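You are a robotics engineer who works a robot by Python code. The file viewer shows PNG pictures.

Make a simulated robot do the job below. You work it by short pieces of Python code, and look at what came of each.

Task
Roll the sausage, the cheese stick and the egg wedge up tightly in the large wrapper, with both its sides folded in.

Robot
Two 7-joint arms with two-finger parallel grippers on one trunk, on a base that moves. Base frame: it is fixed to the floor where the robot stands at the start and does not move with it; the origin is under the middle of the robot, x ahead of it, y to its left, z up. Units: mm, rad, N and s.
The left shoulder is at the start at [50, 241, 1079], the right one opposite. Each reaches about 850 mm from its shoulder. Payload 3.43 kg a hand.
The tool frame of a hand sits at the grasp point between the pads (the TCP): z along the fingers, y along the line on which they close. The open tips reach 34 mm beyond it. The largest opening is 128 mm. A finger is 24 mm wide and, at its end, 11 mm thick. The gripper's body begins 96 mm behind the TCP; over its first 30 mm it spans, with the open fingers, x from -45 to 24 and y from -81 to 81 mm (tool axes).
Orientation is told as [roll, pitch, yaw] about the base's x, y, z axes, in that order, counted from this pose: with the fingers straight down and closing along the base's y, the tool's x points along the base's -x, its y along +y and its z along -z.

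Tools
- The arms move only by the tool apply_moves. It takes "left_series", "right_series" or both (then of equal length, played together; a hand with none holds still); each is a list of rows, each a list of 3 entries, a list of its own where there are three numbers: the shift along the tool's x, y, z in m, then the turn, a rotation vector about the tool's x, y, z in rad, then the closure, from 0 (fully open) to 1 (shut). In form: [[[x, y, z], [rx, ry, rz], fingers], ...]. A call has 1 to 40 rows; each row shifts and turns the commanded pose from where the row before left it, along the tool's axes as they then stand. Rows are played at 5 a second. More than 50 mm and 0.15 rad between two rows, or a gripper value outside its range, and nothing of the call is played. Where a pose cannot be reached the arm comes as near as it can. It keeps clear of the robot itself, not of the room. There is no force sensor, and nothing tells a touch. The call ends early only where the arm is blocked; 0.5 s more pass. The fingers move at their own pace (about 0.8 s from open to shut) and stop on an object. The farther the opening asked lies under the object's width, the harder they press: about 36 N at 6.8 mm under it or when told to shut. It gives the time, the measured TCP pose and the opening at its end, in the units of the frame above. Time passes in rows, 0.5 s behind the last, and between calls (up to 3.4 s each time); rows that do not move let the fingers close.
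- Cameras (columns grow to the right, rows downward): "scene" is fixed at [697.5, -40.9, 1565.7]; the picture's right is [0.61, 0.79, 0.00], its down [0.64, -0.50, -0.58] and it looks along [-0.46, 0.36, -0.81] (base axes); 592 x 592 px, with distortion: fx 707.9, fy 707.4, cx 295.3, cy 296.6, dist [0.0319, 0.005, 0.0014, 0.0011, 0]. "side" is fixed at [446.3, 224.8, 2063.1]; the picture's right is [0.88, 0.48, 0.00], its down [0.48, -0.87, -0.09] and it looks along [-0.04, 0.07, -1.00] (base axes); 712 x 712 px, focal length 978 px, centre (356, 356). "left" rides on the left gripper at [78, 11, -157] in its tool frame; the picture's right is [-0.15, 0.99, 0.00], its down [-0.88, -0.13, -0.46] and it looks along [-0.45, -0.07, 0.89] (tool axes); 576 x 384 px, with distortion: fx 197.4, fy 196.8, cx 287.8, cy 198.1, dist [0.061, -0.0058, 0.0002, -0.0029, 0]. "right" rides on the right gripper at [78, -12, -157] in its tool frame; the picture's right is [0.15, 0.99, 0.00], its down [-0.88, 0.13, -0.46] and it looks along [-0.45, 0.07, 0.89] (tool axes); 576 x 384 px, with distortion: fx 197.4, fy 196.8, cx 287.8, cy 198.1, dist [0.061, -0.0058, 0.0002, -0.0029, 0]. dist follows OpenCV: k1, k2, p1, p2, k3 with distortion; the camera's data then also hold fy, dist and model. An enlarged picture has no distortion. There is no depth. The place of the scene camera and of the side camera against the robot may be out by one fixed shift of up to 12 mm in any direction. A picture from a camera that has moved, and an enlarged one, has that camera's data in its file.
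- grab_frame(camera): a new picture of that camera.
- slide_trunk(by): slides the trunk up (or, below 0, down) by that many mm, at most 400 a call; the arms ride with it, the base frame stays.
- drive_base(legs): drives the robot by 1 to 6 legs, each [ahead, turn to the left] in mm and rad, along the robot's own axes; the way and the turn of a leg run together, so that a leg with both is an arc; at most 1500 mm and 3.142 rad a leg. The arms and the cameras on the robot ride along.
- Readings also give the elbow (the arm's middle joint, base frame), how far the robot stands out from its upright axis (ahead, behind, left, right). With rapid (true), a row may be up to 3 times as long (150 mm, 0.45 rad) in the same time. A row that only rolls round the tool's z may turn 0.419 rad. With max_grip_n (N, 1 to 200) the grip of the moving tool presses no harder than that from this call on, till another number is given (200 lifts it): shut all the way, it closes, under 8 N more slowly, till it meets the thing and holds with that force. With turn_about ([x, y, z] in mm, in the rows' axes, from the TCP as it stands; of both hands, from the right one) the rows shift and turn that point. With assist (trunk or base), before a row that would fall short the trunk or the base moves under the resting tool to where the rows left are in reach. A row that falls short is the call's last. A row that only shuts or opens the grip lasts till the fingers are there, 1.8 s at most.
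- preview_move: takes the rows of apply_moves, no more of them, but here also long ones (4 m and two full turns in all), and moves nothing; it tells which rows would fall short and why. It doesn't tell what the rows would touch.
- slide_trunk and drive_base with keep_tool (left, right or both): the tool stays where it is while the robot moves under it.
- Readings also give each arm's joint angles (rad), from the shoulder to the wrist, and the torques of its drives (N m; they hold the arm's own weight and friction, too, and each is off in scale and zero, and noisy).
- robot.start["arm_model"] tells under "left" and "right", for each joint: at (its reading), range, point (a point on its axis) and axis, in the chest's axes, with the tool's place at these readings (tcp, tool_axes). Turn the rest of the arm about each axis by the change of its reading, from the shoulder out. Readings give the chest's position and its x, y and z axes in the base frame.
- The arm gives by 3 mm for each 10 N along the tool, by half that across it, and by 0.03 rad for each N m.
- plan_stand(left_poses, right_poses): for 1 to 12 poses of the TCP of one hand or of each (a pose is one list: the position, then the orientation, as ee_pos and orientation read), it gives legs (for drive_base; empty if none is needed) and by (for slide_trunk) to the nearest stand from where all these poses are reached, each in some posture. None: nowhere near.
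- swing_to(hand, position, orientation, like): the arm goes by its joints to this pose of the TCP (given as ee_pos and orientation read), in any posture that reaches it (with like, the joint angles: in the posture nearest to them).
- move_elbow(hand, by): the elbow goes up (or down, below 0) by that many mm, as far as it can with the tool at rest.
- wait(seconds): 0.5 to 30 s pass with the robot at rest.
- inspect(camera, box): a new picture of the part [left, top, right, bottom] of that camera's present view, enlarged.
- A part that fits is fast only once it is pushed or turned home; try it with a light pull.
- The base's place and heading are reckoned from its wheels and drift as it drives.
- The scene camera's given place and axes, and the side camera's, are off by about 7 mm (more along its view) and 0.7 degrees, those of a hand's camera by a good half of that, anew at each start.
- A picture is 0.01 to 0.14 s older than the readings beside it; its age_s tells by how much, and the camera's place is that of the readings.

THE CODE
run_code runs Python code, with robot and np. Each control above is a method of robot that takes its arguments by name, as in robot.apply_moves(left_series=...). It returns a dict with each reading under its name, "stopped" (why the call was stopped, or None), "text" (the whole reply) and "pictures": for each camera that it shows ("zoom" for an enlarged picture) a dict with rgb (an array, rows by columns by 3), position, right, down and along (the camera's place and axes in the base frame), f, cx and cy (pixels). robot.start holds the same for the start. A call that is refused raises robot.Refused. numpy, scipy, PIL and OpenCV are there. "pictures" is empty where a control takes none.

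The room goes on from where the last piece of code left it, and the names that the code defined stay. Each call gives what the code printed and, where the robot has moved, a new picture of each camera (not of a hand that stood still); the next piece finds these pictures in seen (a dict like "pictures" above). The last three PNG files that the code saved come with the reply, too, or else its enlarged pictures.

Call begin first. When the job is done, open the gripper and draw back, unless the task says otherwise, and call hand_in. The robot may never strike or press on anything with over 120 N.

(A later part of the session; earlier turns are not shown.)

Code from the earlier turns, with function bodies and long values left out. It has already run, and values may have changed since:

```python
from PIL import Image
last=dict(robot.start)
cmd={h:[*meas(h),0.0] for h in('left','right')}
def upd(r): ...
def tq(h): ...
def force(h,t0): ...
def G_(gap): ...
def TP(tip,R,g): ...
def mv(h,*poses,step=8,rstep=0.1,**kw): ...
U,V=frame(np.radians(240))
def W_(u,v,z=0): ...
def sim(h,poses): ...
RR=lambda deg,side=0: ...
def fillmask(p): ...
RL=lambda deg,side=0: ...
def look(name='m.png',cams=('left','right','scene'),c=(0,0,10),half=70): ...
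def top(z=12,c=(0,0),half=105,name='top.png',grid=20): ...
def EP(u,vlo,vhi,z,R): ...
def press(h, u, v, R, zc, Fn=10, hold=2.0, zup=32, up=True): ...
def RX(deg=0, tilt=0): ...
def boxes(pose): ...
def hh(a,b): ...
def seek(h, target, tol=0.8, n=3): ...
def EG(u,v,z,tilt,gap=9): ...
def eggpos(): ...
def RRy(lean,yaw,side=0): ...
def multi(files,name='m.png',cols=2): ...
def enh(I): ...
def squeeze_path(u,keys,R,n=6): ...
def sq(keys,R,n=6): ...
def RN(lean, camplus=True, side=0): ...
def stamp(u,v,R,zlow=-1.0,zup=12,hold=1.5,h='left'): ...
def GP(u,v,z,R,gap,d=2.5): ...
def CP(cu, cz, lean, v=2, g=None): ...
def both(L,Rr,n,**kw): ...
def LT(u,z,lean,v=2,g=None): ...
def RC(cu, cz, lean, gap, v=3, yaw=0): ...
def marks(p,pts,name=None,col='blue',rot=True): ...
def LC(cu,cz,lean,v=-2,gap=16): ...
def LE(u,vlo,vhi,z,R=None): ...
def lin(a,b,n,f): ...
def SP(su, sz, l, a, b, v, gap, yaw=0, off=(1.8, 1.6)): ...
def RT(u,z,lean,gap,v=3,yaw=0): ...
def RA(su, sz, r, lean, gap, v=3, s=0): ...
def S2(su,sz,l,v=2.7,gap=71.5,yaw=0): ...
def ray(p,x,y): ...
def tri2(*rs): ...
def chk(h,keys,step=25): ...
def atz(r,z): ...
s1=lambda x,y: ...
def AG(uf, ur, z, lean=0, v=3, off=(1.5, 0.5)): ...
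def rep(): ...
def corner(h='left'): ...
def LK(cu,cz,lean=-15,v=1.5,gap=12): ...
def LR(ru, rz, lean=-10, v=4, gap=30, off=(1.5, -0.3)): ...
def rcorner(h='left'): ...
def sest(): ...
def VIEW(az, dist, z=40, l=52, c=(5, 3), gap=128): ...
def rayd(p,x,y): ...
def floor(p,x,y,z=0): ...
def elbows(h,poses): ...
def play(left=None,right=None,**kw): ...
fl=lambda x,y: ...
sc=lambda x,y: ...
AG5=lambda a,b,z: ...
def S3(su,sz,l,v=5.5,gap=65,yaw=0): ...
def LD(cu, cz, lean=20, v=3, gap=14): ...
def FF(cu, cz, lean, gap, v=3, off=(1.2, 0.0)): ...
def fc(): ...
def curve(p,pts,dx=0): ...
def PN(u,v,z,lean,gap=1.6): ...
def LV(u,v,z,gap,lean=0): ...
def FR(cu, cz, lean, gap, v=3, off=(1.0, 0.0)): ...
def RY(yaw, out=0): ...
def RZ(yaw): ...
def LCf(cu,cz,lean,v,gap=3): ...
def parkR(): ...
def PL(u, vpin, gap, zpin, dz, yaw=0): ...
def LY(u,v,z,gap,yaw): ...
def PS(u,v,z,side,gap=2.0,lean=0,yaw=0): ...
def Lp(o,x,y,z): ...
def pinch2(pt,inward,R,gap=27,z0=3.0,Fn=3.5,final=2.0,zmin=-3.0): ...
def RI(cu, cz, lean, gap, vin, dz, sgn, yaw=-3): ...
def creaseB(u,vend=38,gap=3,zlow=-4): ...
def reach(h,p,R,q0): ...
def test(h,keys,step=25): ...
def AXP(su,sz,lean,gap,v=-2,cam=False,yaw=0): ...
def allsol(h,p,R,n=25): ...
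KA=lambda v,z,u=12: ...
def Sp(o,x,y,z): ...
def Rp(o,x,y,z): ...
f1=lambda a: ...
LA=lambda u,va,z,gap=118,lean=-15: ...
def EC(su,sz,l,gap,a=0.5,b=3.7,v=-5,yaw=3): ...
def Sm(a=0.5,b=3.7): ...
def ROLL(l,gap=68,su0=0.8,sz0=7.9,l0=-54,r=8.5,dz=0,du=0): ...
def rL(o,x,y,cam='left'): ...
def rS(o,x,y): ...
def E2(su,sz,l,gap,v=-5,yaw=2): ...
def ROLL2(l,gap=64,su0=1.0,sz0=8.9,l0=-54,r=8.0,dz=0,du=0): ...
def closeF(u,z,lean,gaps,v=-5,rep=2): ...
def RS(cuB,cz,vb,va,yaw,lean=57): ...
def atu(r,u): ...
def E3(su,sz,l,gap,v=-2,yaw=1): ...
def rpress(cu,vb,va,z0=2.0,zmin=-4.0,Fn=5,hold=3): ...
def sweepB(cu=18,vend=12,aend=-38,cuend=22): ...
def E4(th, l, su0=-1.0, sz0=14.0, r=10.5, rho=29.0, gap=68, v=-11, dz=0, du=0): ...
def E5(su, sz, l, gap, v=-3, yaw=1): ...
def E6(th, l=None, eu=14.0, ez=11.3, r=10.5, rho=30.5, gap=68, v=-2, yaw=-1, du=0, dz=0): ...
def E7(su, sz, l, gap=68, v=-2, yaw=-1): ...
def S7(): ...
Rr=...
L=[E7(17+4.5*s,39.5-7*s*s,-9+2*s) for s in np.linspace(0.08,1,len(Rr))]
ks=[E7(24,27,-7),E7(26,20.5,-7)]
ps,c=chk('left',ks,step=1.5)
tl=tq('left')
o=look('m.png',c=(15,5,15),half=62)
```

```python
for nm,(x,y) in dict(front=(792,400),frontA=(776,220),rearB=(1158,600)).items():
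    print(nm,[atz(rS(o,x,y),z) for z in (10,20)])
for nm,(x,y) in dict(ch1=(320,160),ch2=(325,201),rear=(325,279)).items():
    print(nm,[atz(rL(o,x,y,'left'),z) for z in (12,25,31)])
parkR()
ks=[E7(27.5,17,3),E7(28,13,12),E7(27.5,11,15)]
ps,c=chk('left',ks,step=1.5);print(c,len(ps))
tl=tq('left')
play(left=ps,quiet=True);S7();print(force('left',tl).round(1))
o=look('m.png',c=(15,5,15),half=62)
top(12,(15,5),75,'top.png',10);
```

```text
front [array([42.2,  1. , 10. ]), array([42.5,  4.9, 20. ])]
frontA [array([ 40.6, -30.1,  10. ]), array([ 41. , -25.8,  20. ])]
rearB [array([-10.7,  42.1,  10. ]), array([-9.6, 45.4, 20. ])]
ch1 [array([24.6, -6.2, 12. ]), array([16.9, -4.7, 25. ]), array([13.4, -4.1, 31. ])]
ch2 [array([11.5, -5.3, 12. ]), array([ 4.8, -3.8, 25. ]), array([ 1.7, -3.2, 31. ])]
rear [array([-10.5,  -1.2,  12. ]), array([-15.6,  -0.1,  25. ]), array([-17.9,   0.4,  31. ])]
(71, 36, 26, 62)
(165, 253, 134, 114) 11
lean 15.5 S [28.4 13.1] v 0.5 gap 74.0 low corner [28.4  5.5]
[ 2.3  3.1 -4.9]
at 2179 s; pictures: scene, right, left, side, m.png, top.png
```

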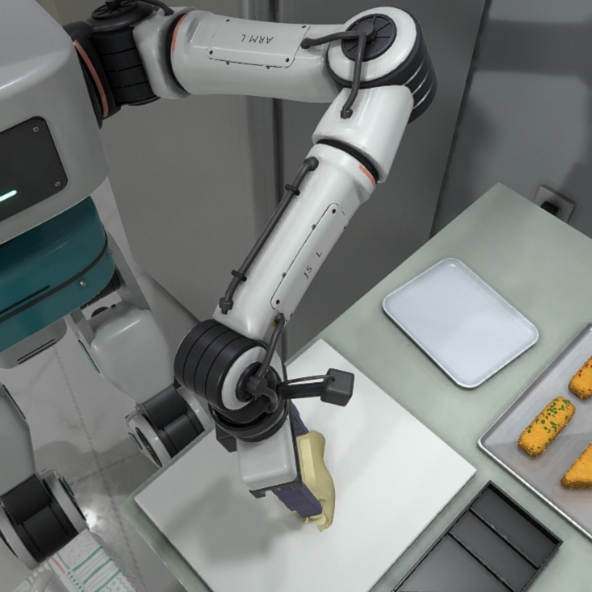

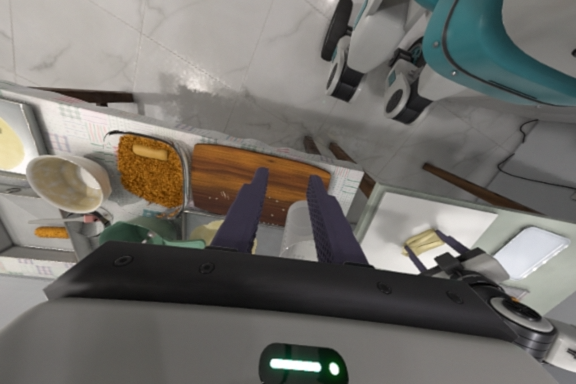

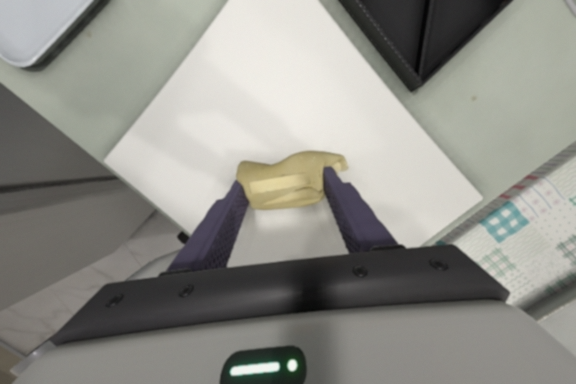

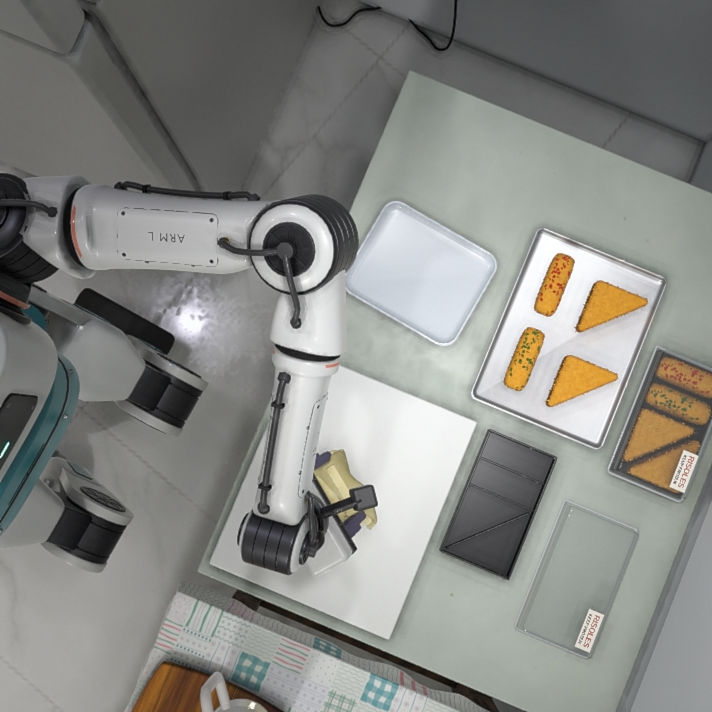

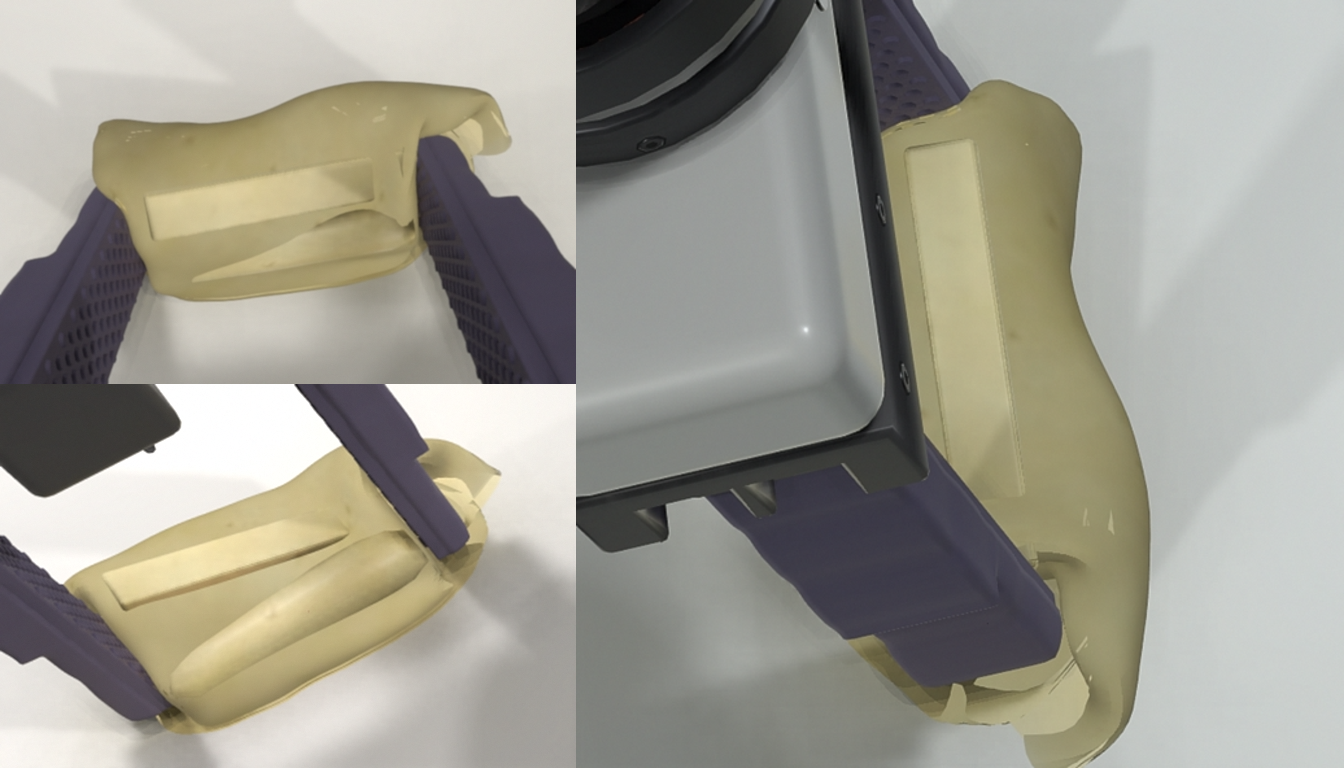

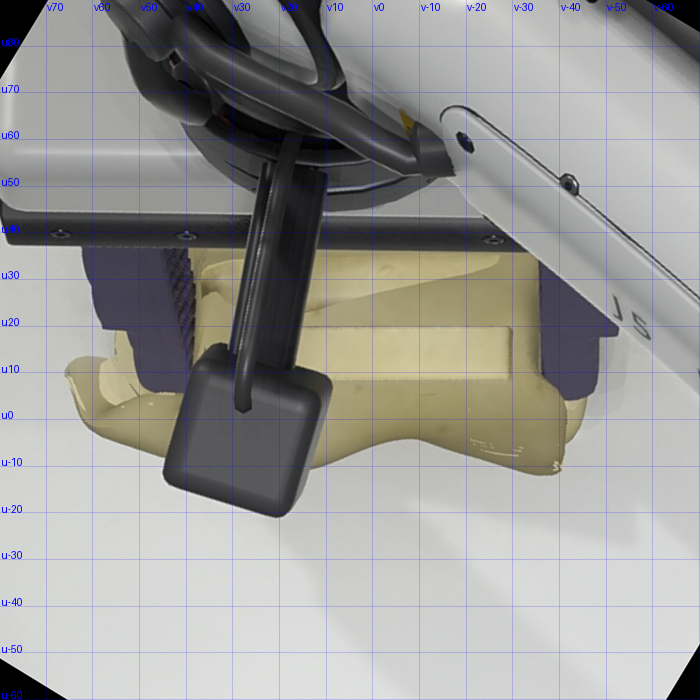

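```python
for g in (78,83,90,100):
    mv('left',E7(27.5,11.5,15,gap=g),quiet=True);upd(robot.wait(seconds=0.7))
o=look('m1.png',c=(15,5,15),half=62)
p=cmd['left'];mv('left',(p[0]+np.array([0,0,12.])+5*U,p[1],G_(104)),(p[0]+np.array([0,0,50.])+12*U,p[1],G_(110)),step=3,quiet=True)
ps,c=chk('left',[PS(-10,0,85,0,110,-15),PS(-45,0,70,0,110,-35)],step=12);print(c)
play(left=ps,quiet=True)
o=look('m.png',c=(18,5,15),half=70)
top(12,(18,5),75,'top.png',10);
```

```text
(210, 261, 146, 152)
at 2197 s; pictures: scene, left, side, m1.png, m.png, top.png
```

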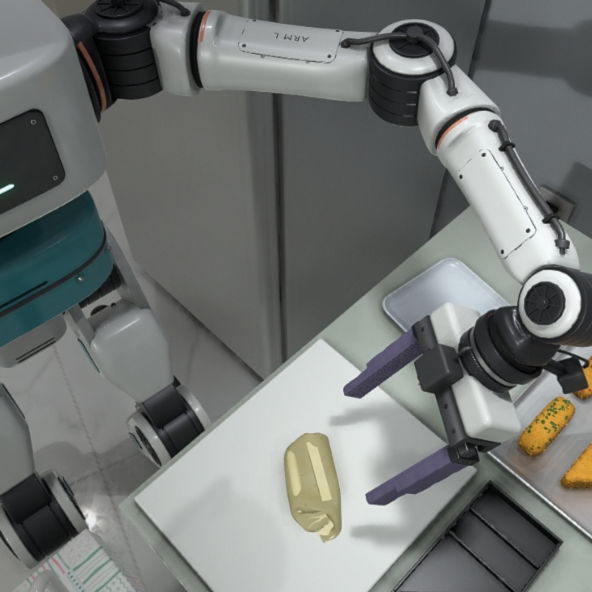

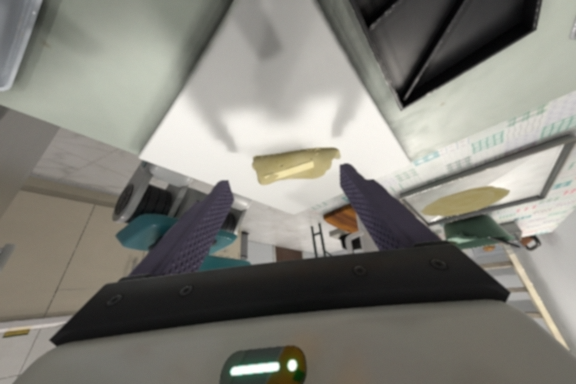

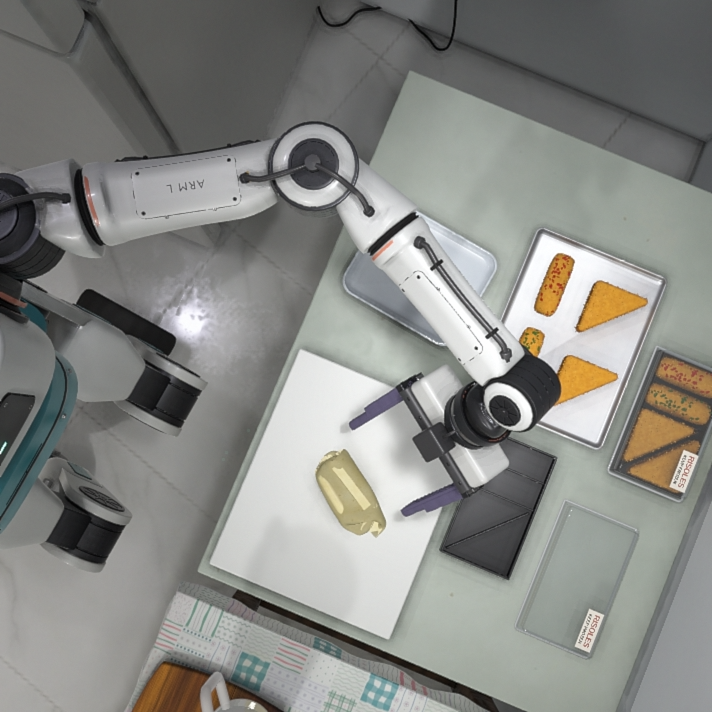

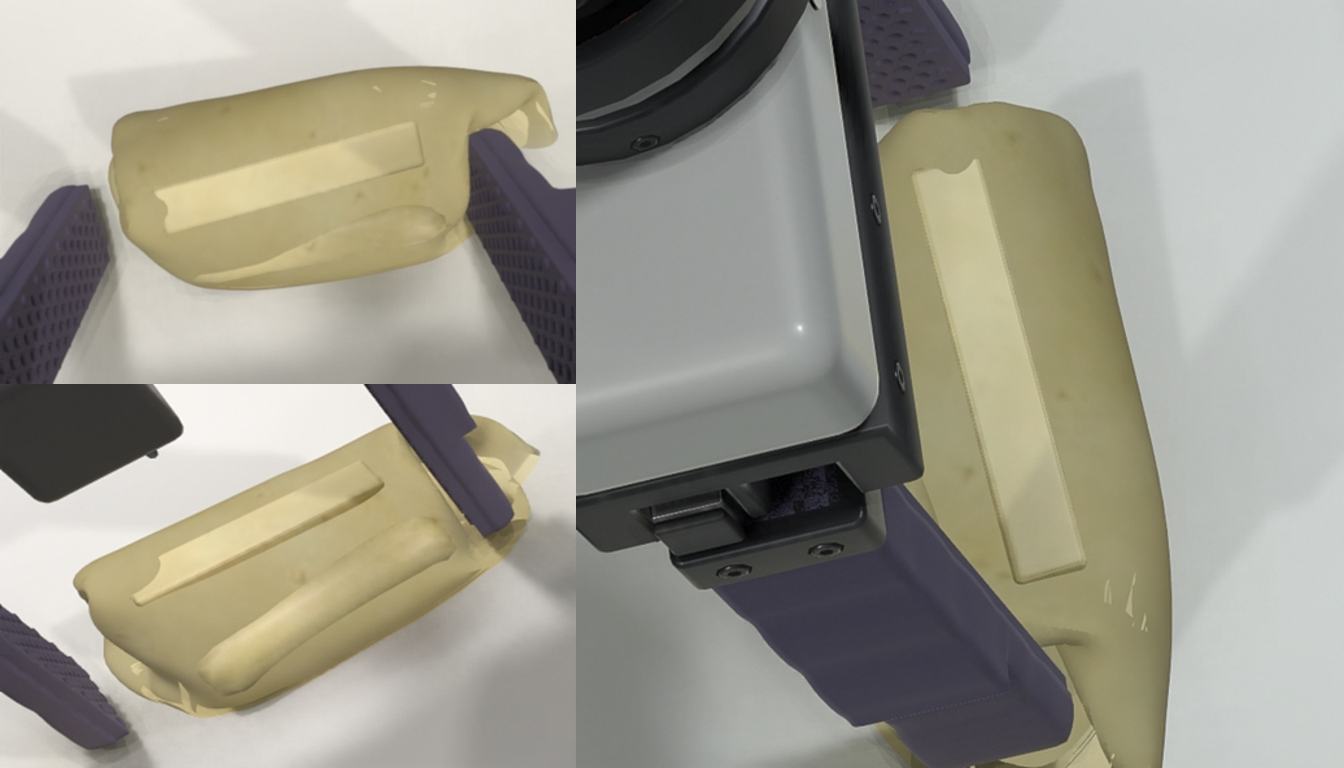

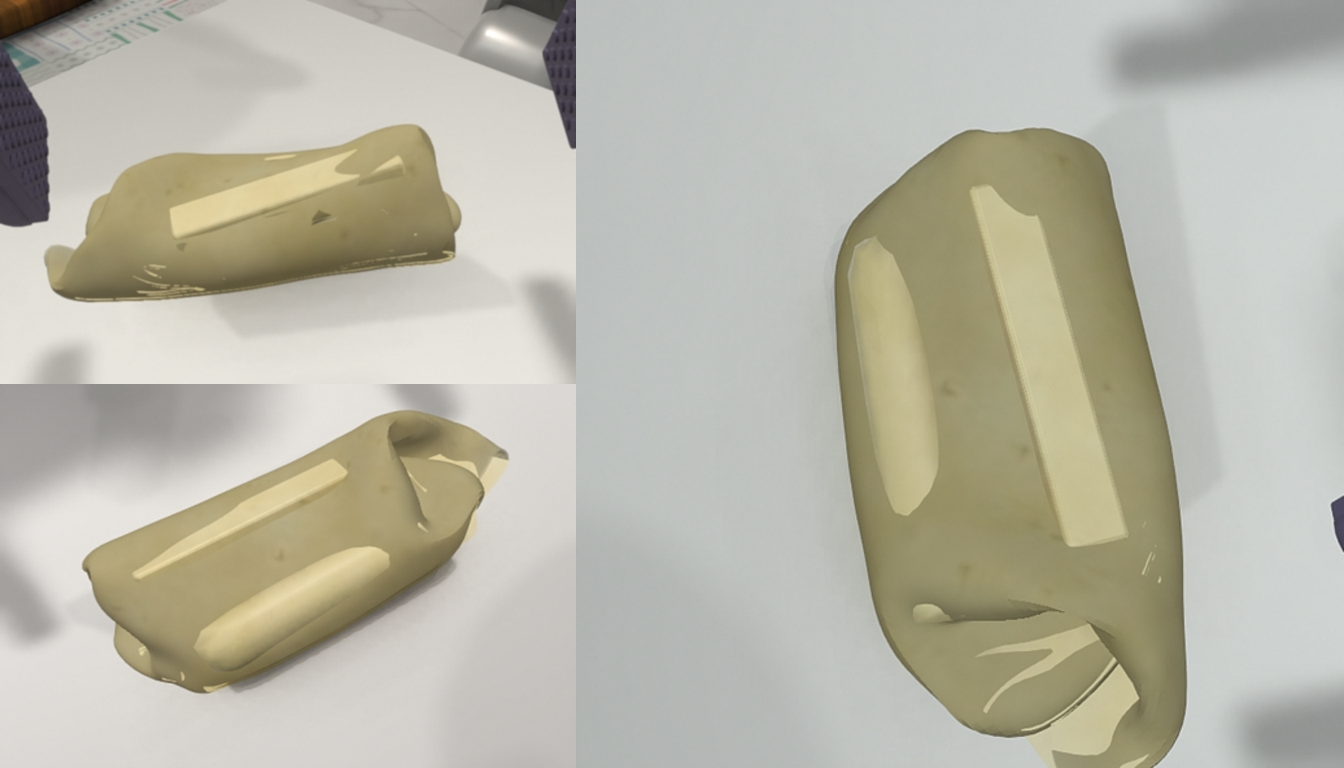

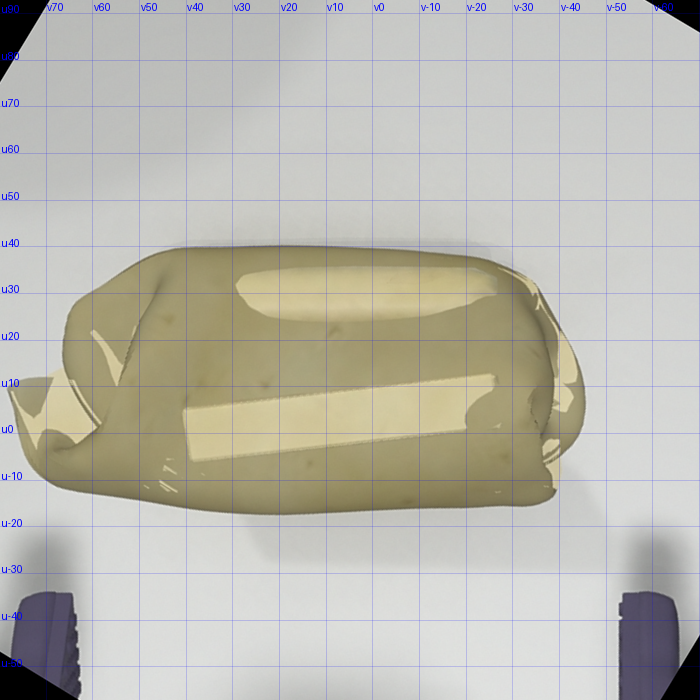

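```python
print('chB front',tri2(rS(o,1069,546),rL(o,171,207,'left')))
print('chB rear',tri2(rS(o,1127,535),rL(o,175,237,'left')))
print('chA front',tri2(rS(o,972,188),rL(o,135,577,'right')))
print('A top',tri2(rS(o,1085,140),rL(o,415,126,'left')))
ps,c=chk('left',[PS(-55,5,45,0,120,-48),PS(-52,10,18,0,120,-53)],step=10);print(c)
assert c[3]>6
play(left=ps,quiet=True)
o=look('m.png',cams=('left',),c=(0,15,15),half=58)
Image.open('m.png').resize((1152,768),Image.LANCZOS).save('m.png')
o2=look('m2.png',cams=('right','scene'),c=(10,55,12),half=35)
```

```text
chB front (array([ 4.9, 39.1, 23.3]), [0.6, 0.6])
chB rear (array([-5.9, 38.1, 21. ]), [0.3, 0.3])
chA front (array([ 11.9, -25.7,  30.4]), [0.6, 0.6])
A top (array([ -8.4, -27.7,  47.4]), [2.4, 2.4])
(411, 476, 304, 39)
at 2199 s; pictures: scene, left, side, m.png, m2.png
```

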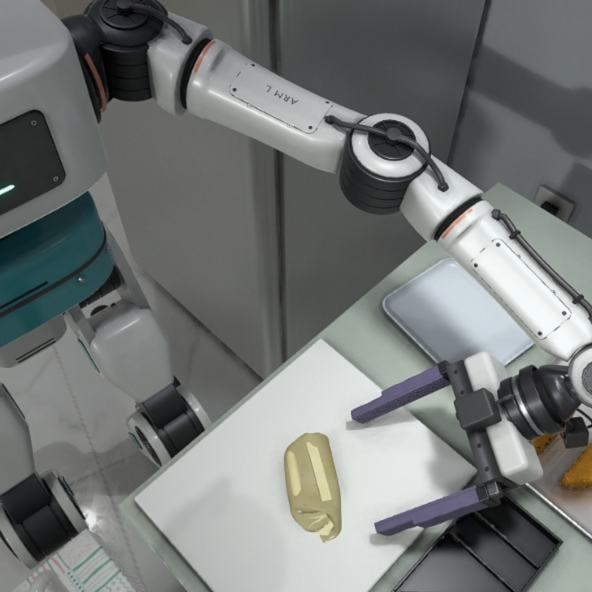

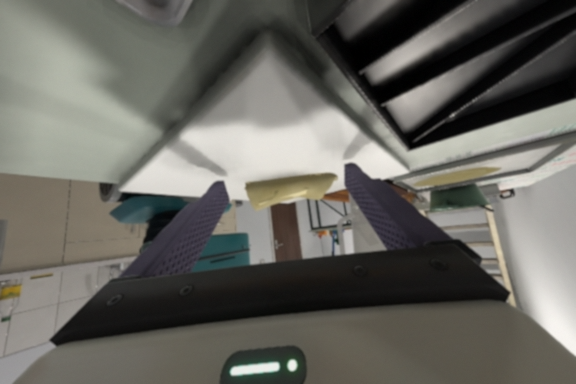

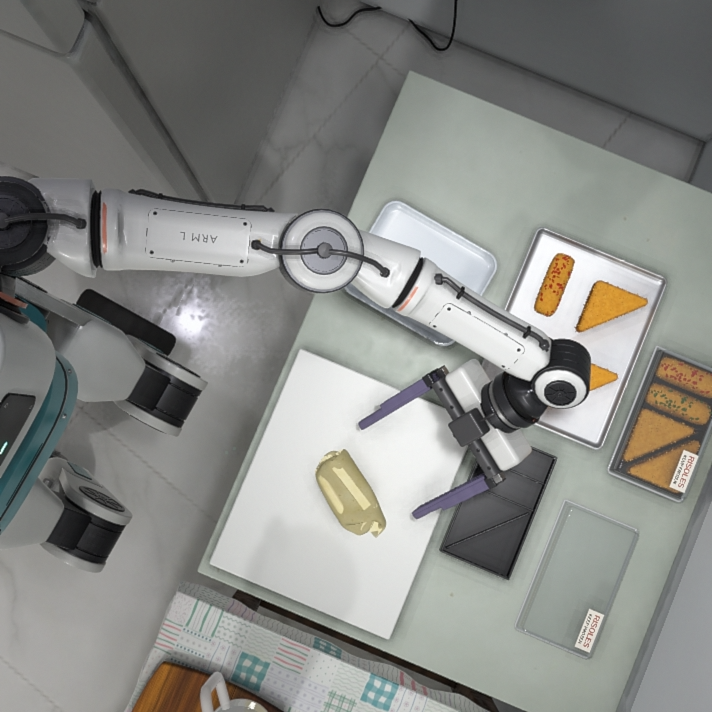

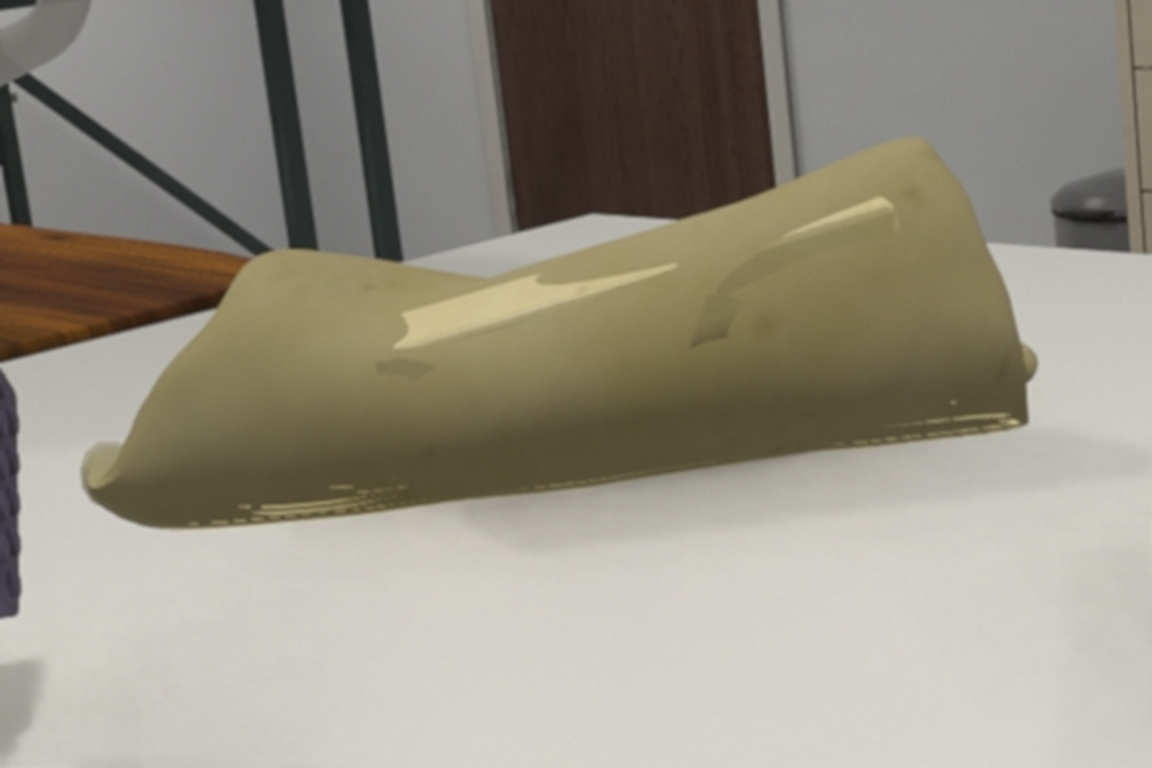

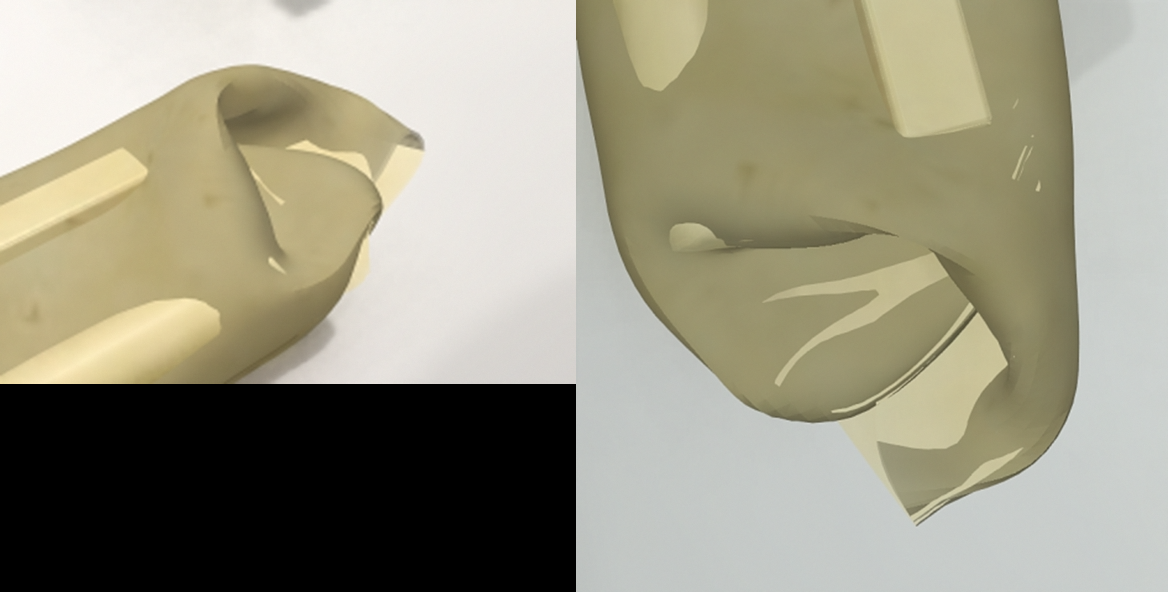

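```python
def E8(su,sz,l,gap=68,v=7.0,yaw=-1,a=6.0,b=6.5):
    # left end clamp: sausage centre (su,sz); the tip centre is a along the fingers and b to the front of it
    r=np.radians(l);ax=np.array([-np.sin(r),-np.cos(r)]);la=np.array([np.cos(r),-np.sin(r)])
    d=a*ax+b*la
    P=W_(su,v,sz)+RZ(yaw)@(d[0]*U)+np.array([0,0,d[1]])+(-0.5)*U+np.array([0,0,-1.0])
    return TP(P,RZ(yaw)@RL(l),G_(gap))
ps,c=chk('left',[PS(-50,8,55,0,122,-40),PS(10,10,75,0,122,-5),E8(30,50,8,122,v=12),E8(30,11,8,122,v=12)],step=8);print(c)
assert c[0]>10 and c[1]>15 and c[2]>15
play(left=ps,quiet=True,max_grip_n=6);Sm(6,6.5)
o=look('m.png',c=(18,12,15),half=72)
```

```text
(170, 259, 124, 53)
lean 8.4 S [30.1 11.2] v 14.9 gap 121.8 low corner [47.6  2.6]
at 2205 s; pictures: scene, left, side, m.png
```

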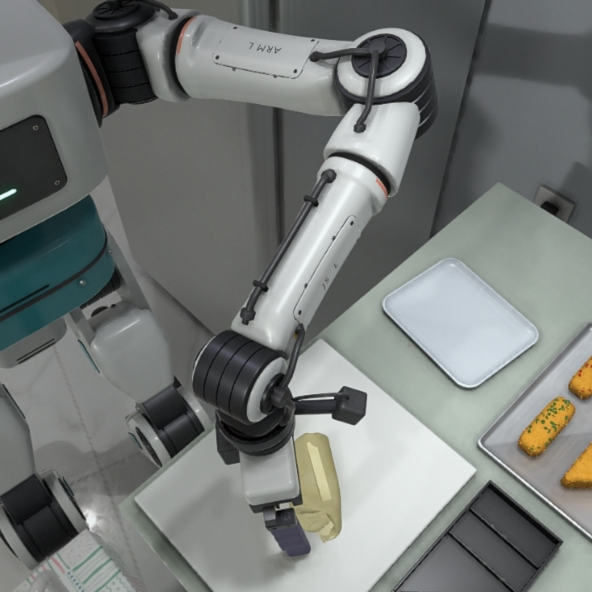

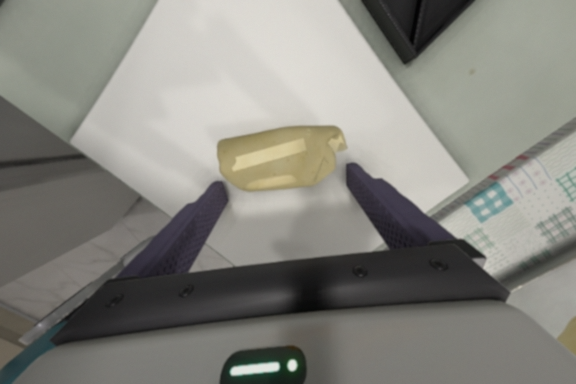

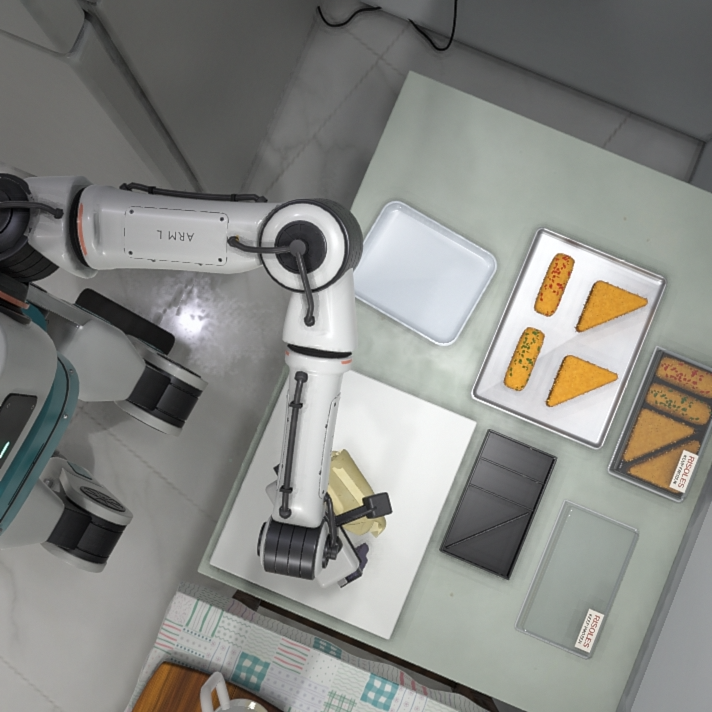

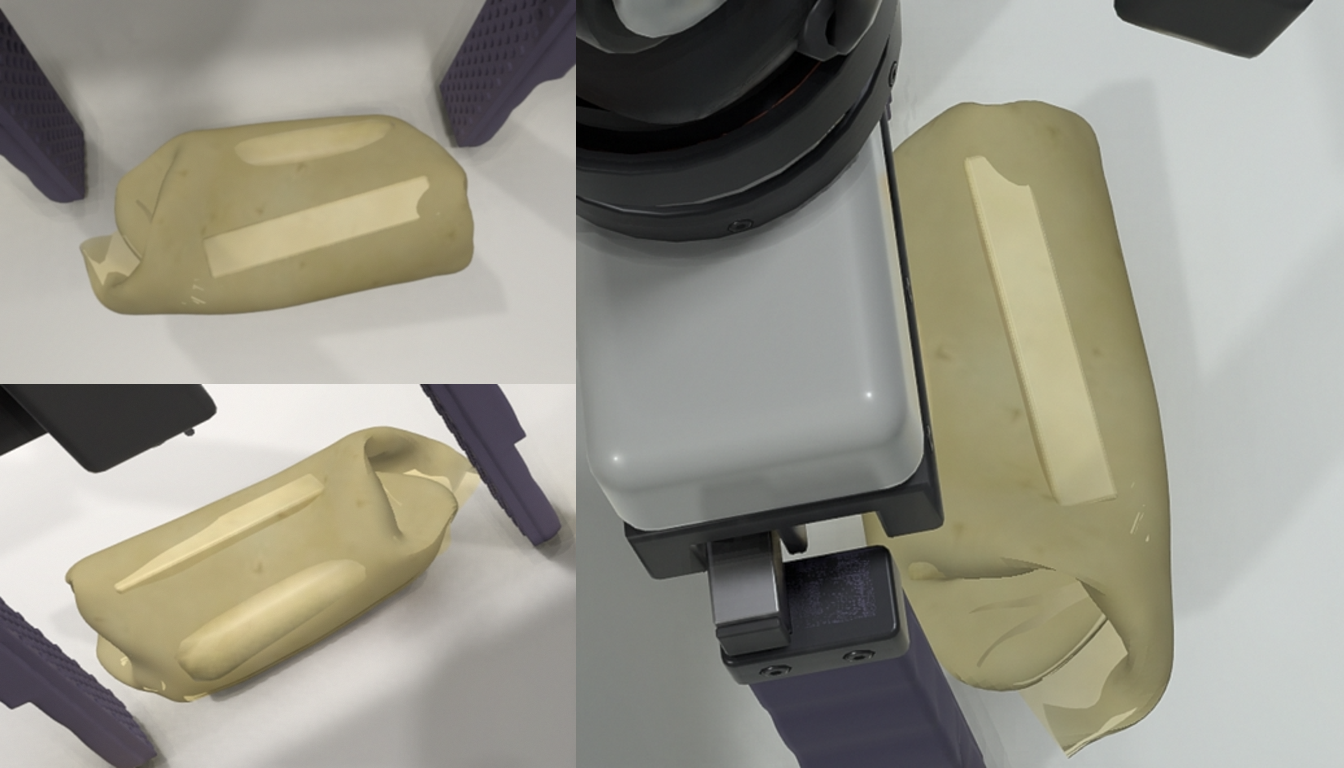

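```python
for g,v in ((110,10),(100,8),(90,7),(82,6.5),(76,6.5),(68,6.5)):
    mv('left',E8(30,11,8,g,v=v),quiet=True);upd(robot.wait(seconds=0.7))
upd(robot.wait(seconds=0.7));Sm(6,6.5)
o=look('m.png',c=(18,10,15),half=70)
```

```text
lean 8.3 S [31.  11.4] v 10.6 gap 78.3 low corner [48.4  2.8]
at 2216 s; pictures: scene, left, side, m.png
```

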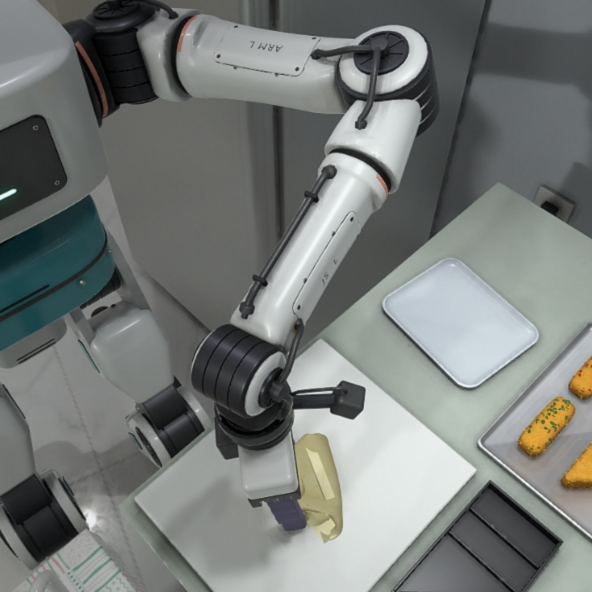

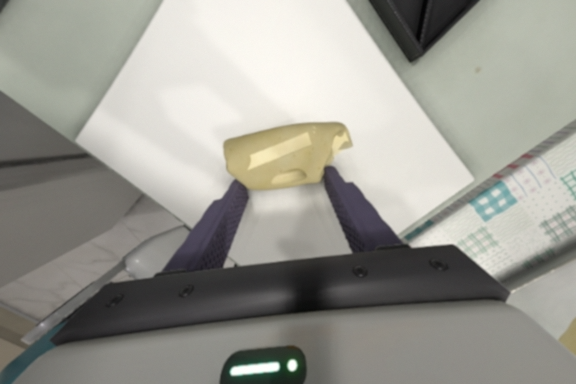

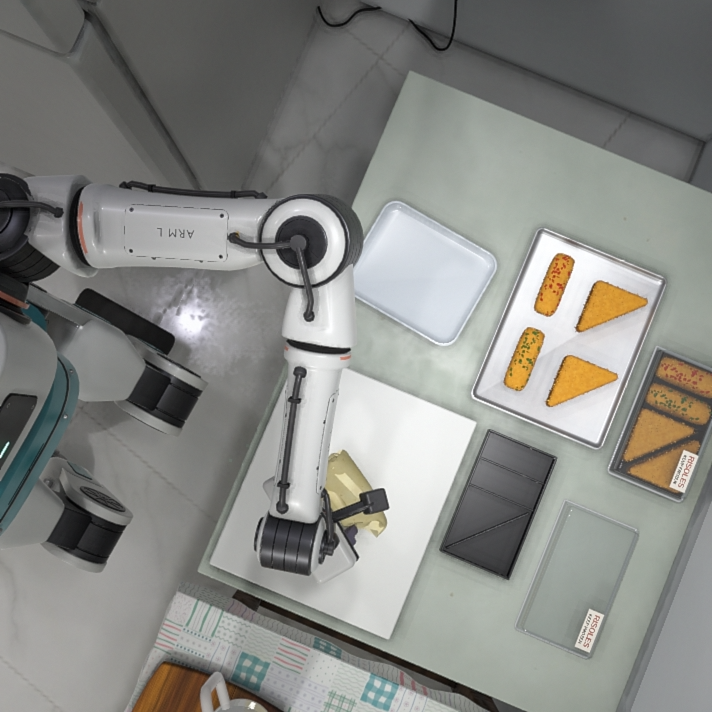

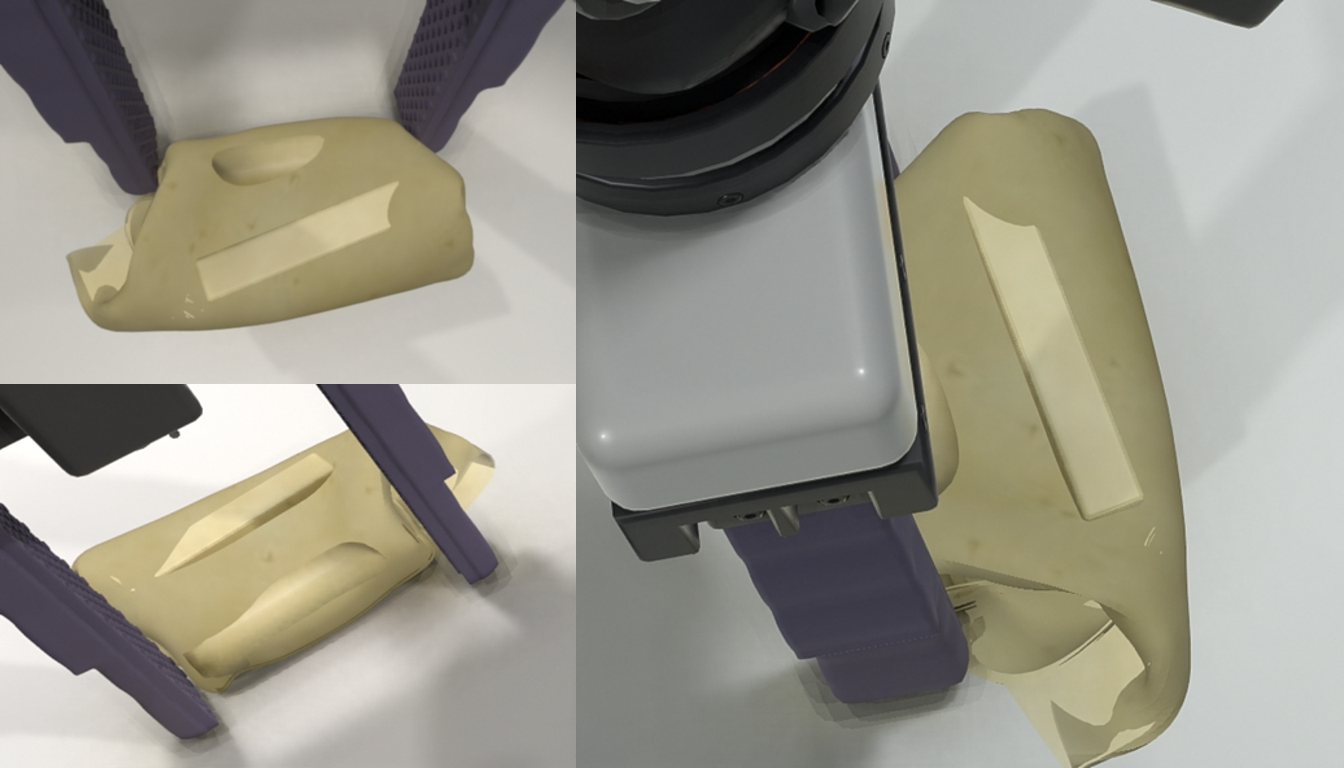

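```python
for nm,(x,y) in dict(sB=(958,450),sB2=(925,348),padrearB=(966,660)).items():
    print(nm,[atz(rS(o,x,y),z) for z in (5,15,20)])
for nm,(x,y) in dict(a=(213,165),b=(323,143),c=(262,181),d=(270,140),front=(270,123),frontB=(175,141),frontA=(385,121)).items():
    print(nm,[atz(rL(o,x,y,'left'),z) for z in (10,18)])
o2=look('m.png',cams=('left','right'),c=(28,10,12),half=45)
Image.open('m.png').resize((864,1152),Image.LANCZOS).save('m.png')
```

```text
sB [array([20.3, 17.5,  5. ]), array([21. , 21.1, 15. ]), array([21.3, 23. , 20. ])]
sB2 [array([23.4, -2.7,  5. ]), array([24. ,  1.2, 15. ]), array([24.3,  3.2, 20. ])]
padrearB [array([24.8, 55.7,  5. ]), array([25.4, 58.9, 15. ]), array([25.7, 60.5, 20. ])]
a [array([30.4, 31.1, 10. ]), array([28.6, 30.7, 18. ])]
b [array([32.1, -4.1, 10. ]), array([30.3, -3. , 18. ])]
c [array([23.1, 16.8, 10. ]), array([21.6, 17. , 18. ])]
d [array([35.6, 12.3, 10. ]), array([33.6, 12.7, 18. ])]
front [array([41.1, 11.4, 10. ]), array([38.9, 11.9, 18. ])]
frontB [array([39.8, 42. , 10. ]), array([37.7, 41.1, 18. ])]
frontA [array([ 36.2, -25.1,  10. ]), array([ 34.2, -23.1,  18. ])]
at 2216 s; pictures: m.png
```

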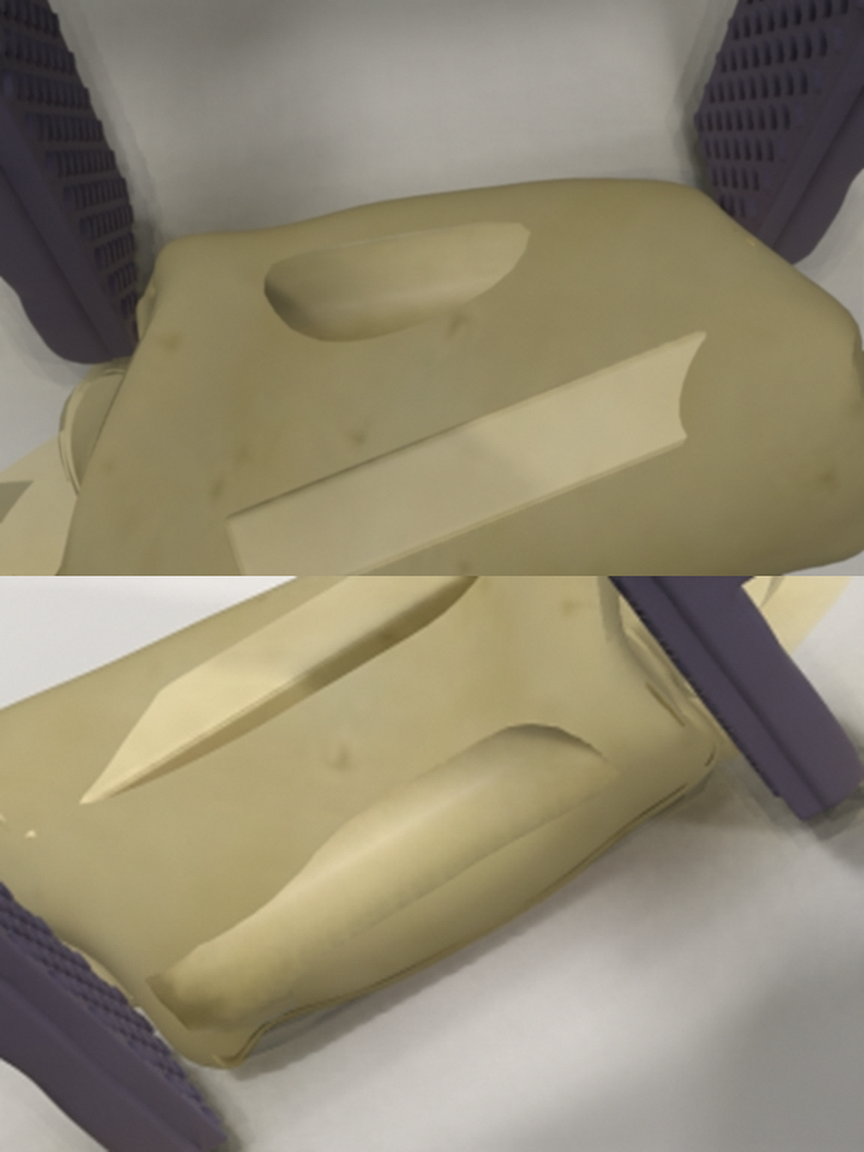

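```python
for g in (84,90):
    mv('left',E8(30,11.5,8,g,v=6.5),quiet=True);upd(robot.wait(seconds=0.7))
mv('left',E8(25.5,11,8,90,v=6.5),step=1.5,quiet=True)
for g in (82,76,68):
    mv('left',E8(25.5,11,8,g,v=6.5),quiet=True);upd(robot.wait(seconds=0.8))
upd(robot.wait(seconds=0.7));Sm(6,6.5)
o=look('m1.png',c=(18,10,15),half=70)
if last['left_finger_gap']>72:
    ls=np.linspace(4,-54,16)
    ks=[E8(25.5+9.7*np.radians(l-8),11+0.8*min(1,(8-l)/20),l,v=6.5) for l in ls]
    ps,c=chk('left',ks,step=5);print(c,len(ps))
    play(left=ps,quiet=True);Sm(6,6.5)
    o=look('m.png',c=(10,10,15),half=70)
    top(10,(10,10),75,'top.png',10);
```

```text
lean 8.3 S [24.5 12.4] v 9.4 gap 77.0 low corner [42.   3.8]
(192, 292, 140, 30) 16
lean -53.6 S [14.9 13.4] v 8.4 gap 76.6 low corner [16.4  5.5]
at 2239 s; pictures: scene, left, side, m1.png, m.png, top.png
```

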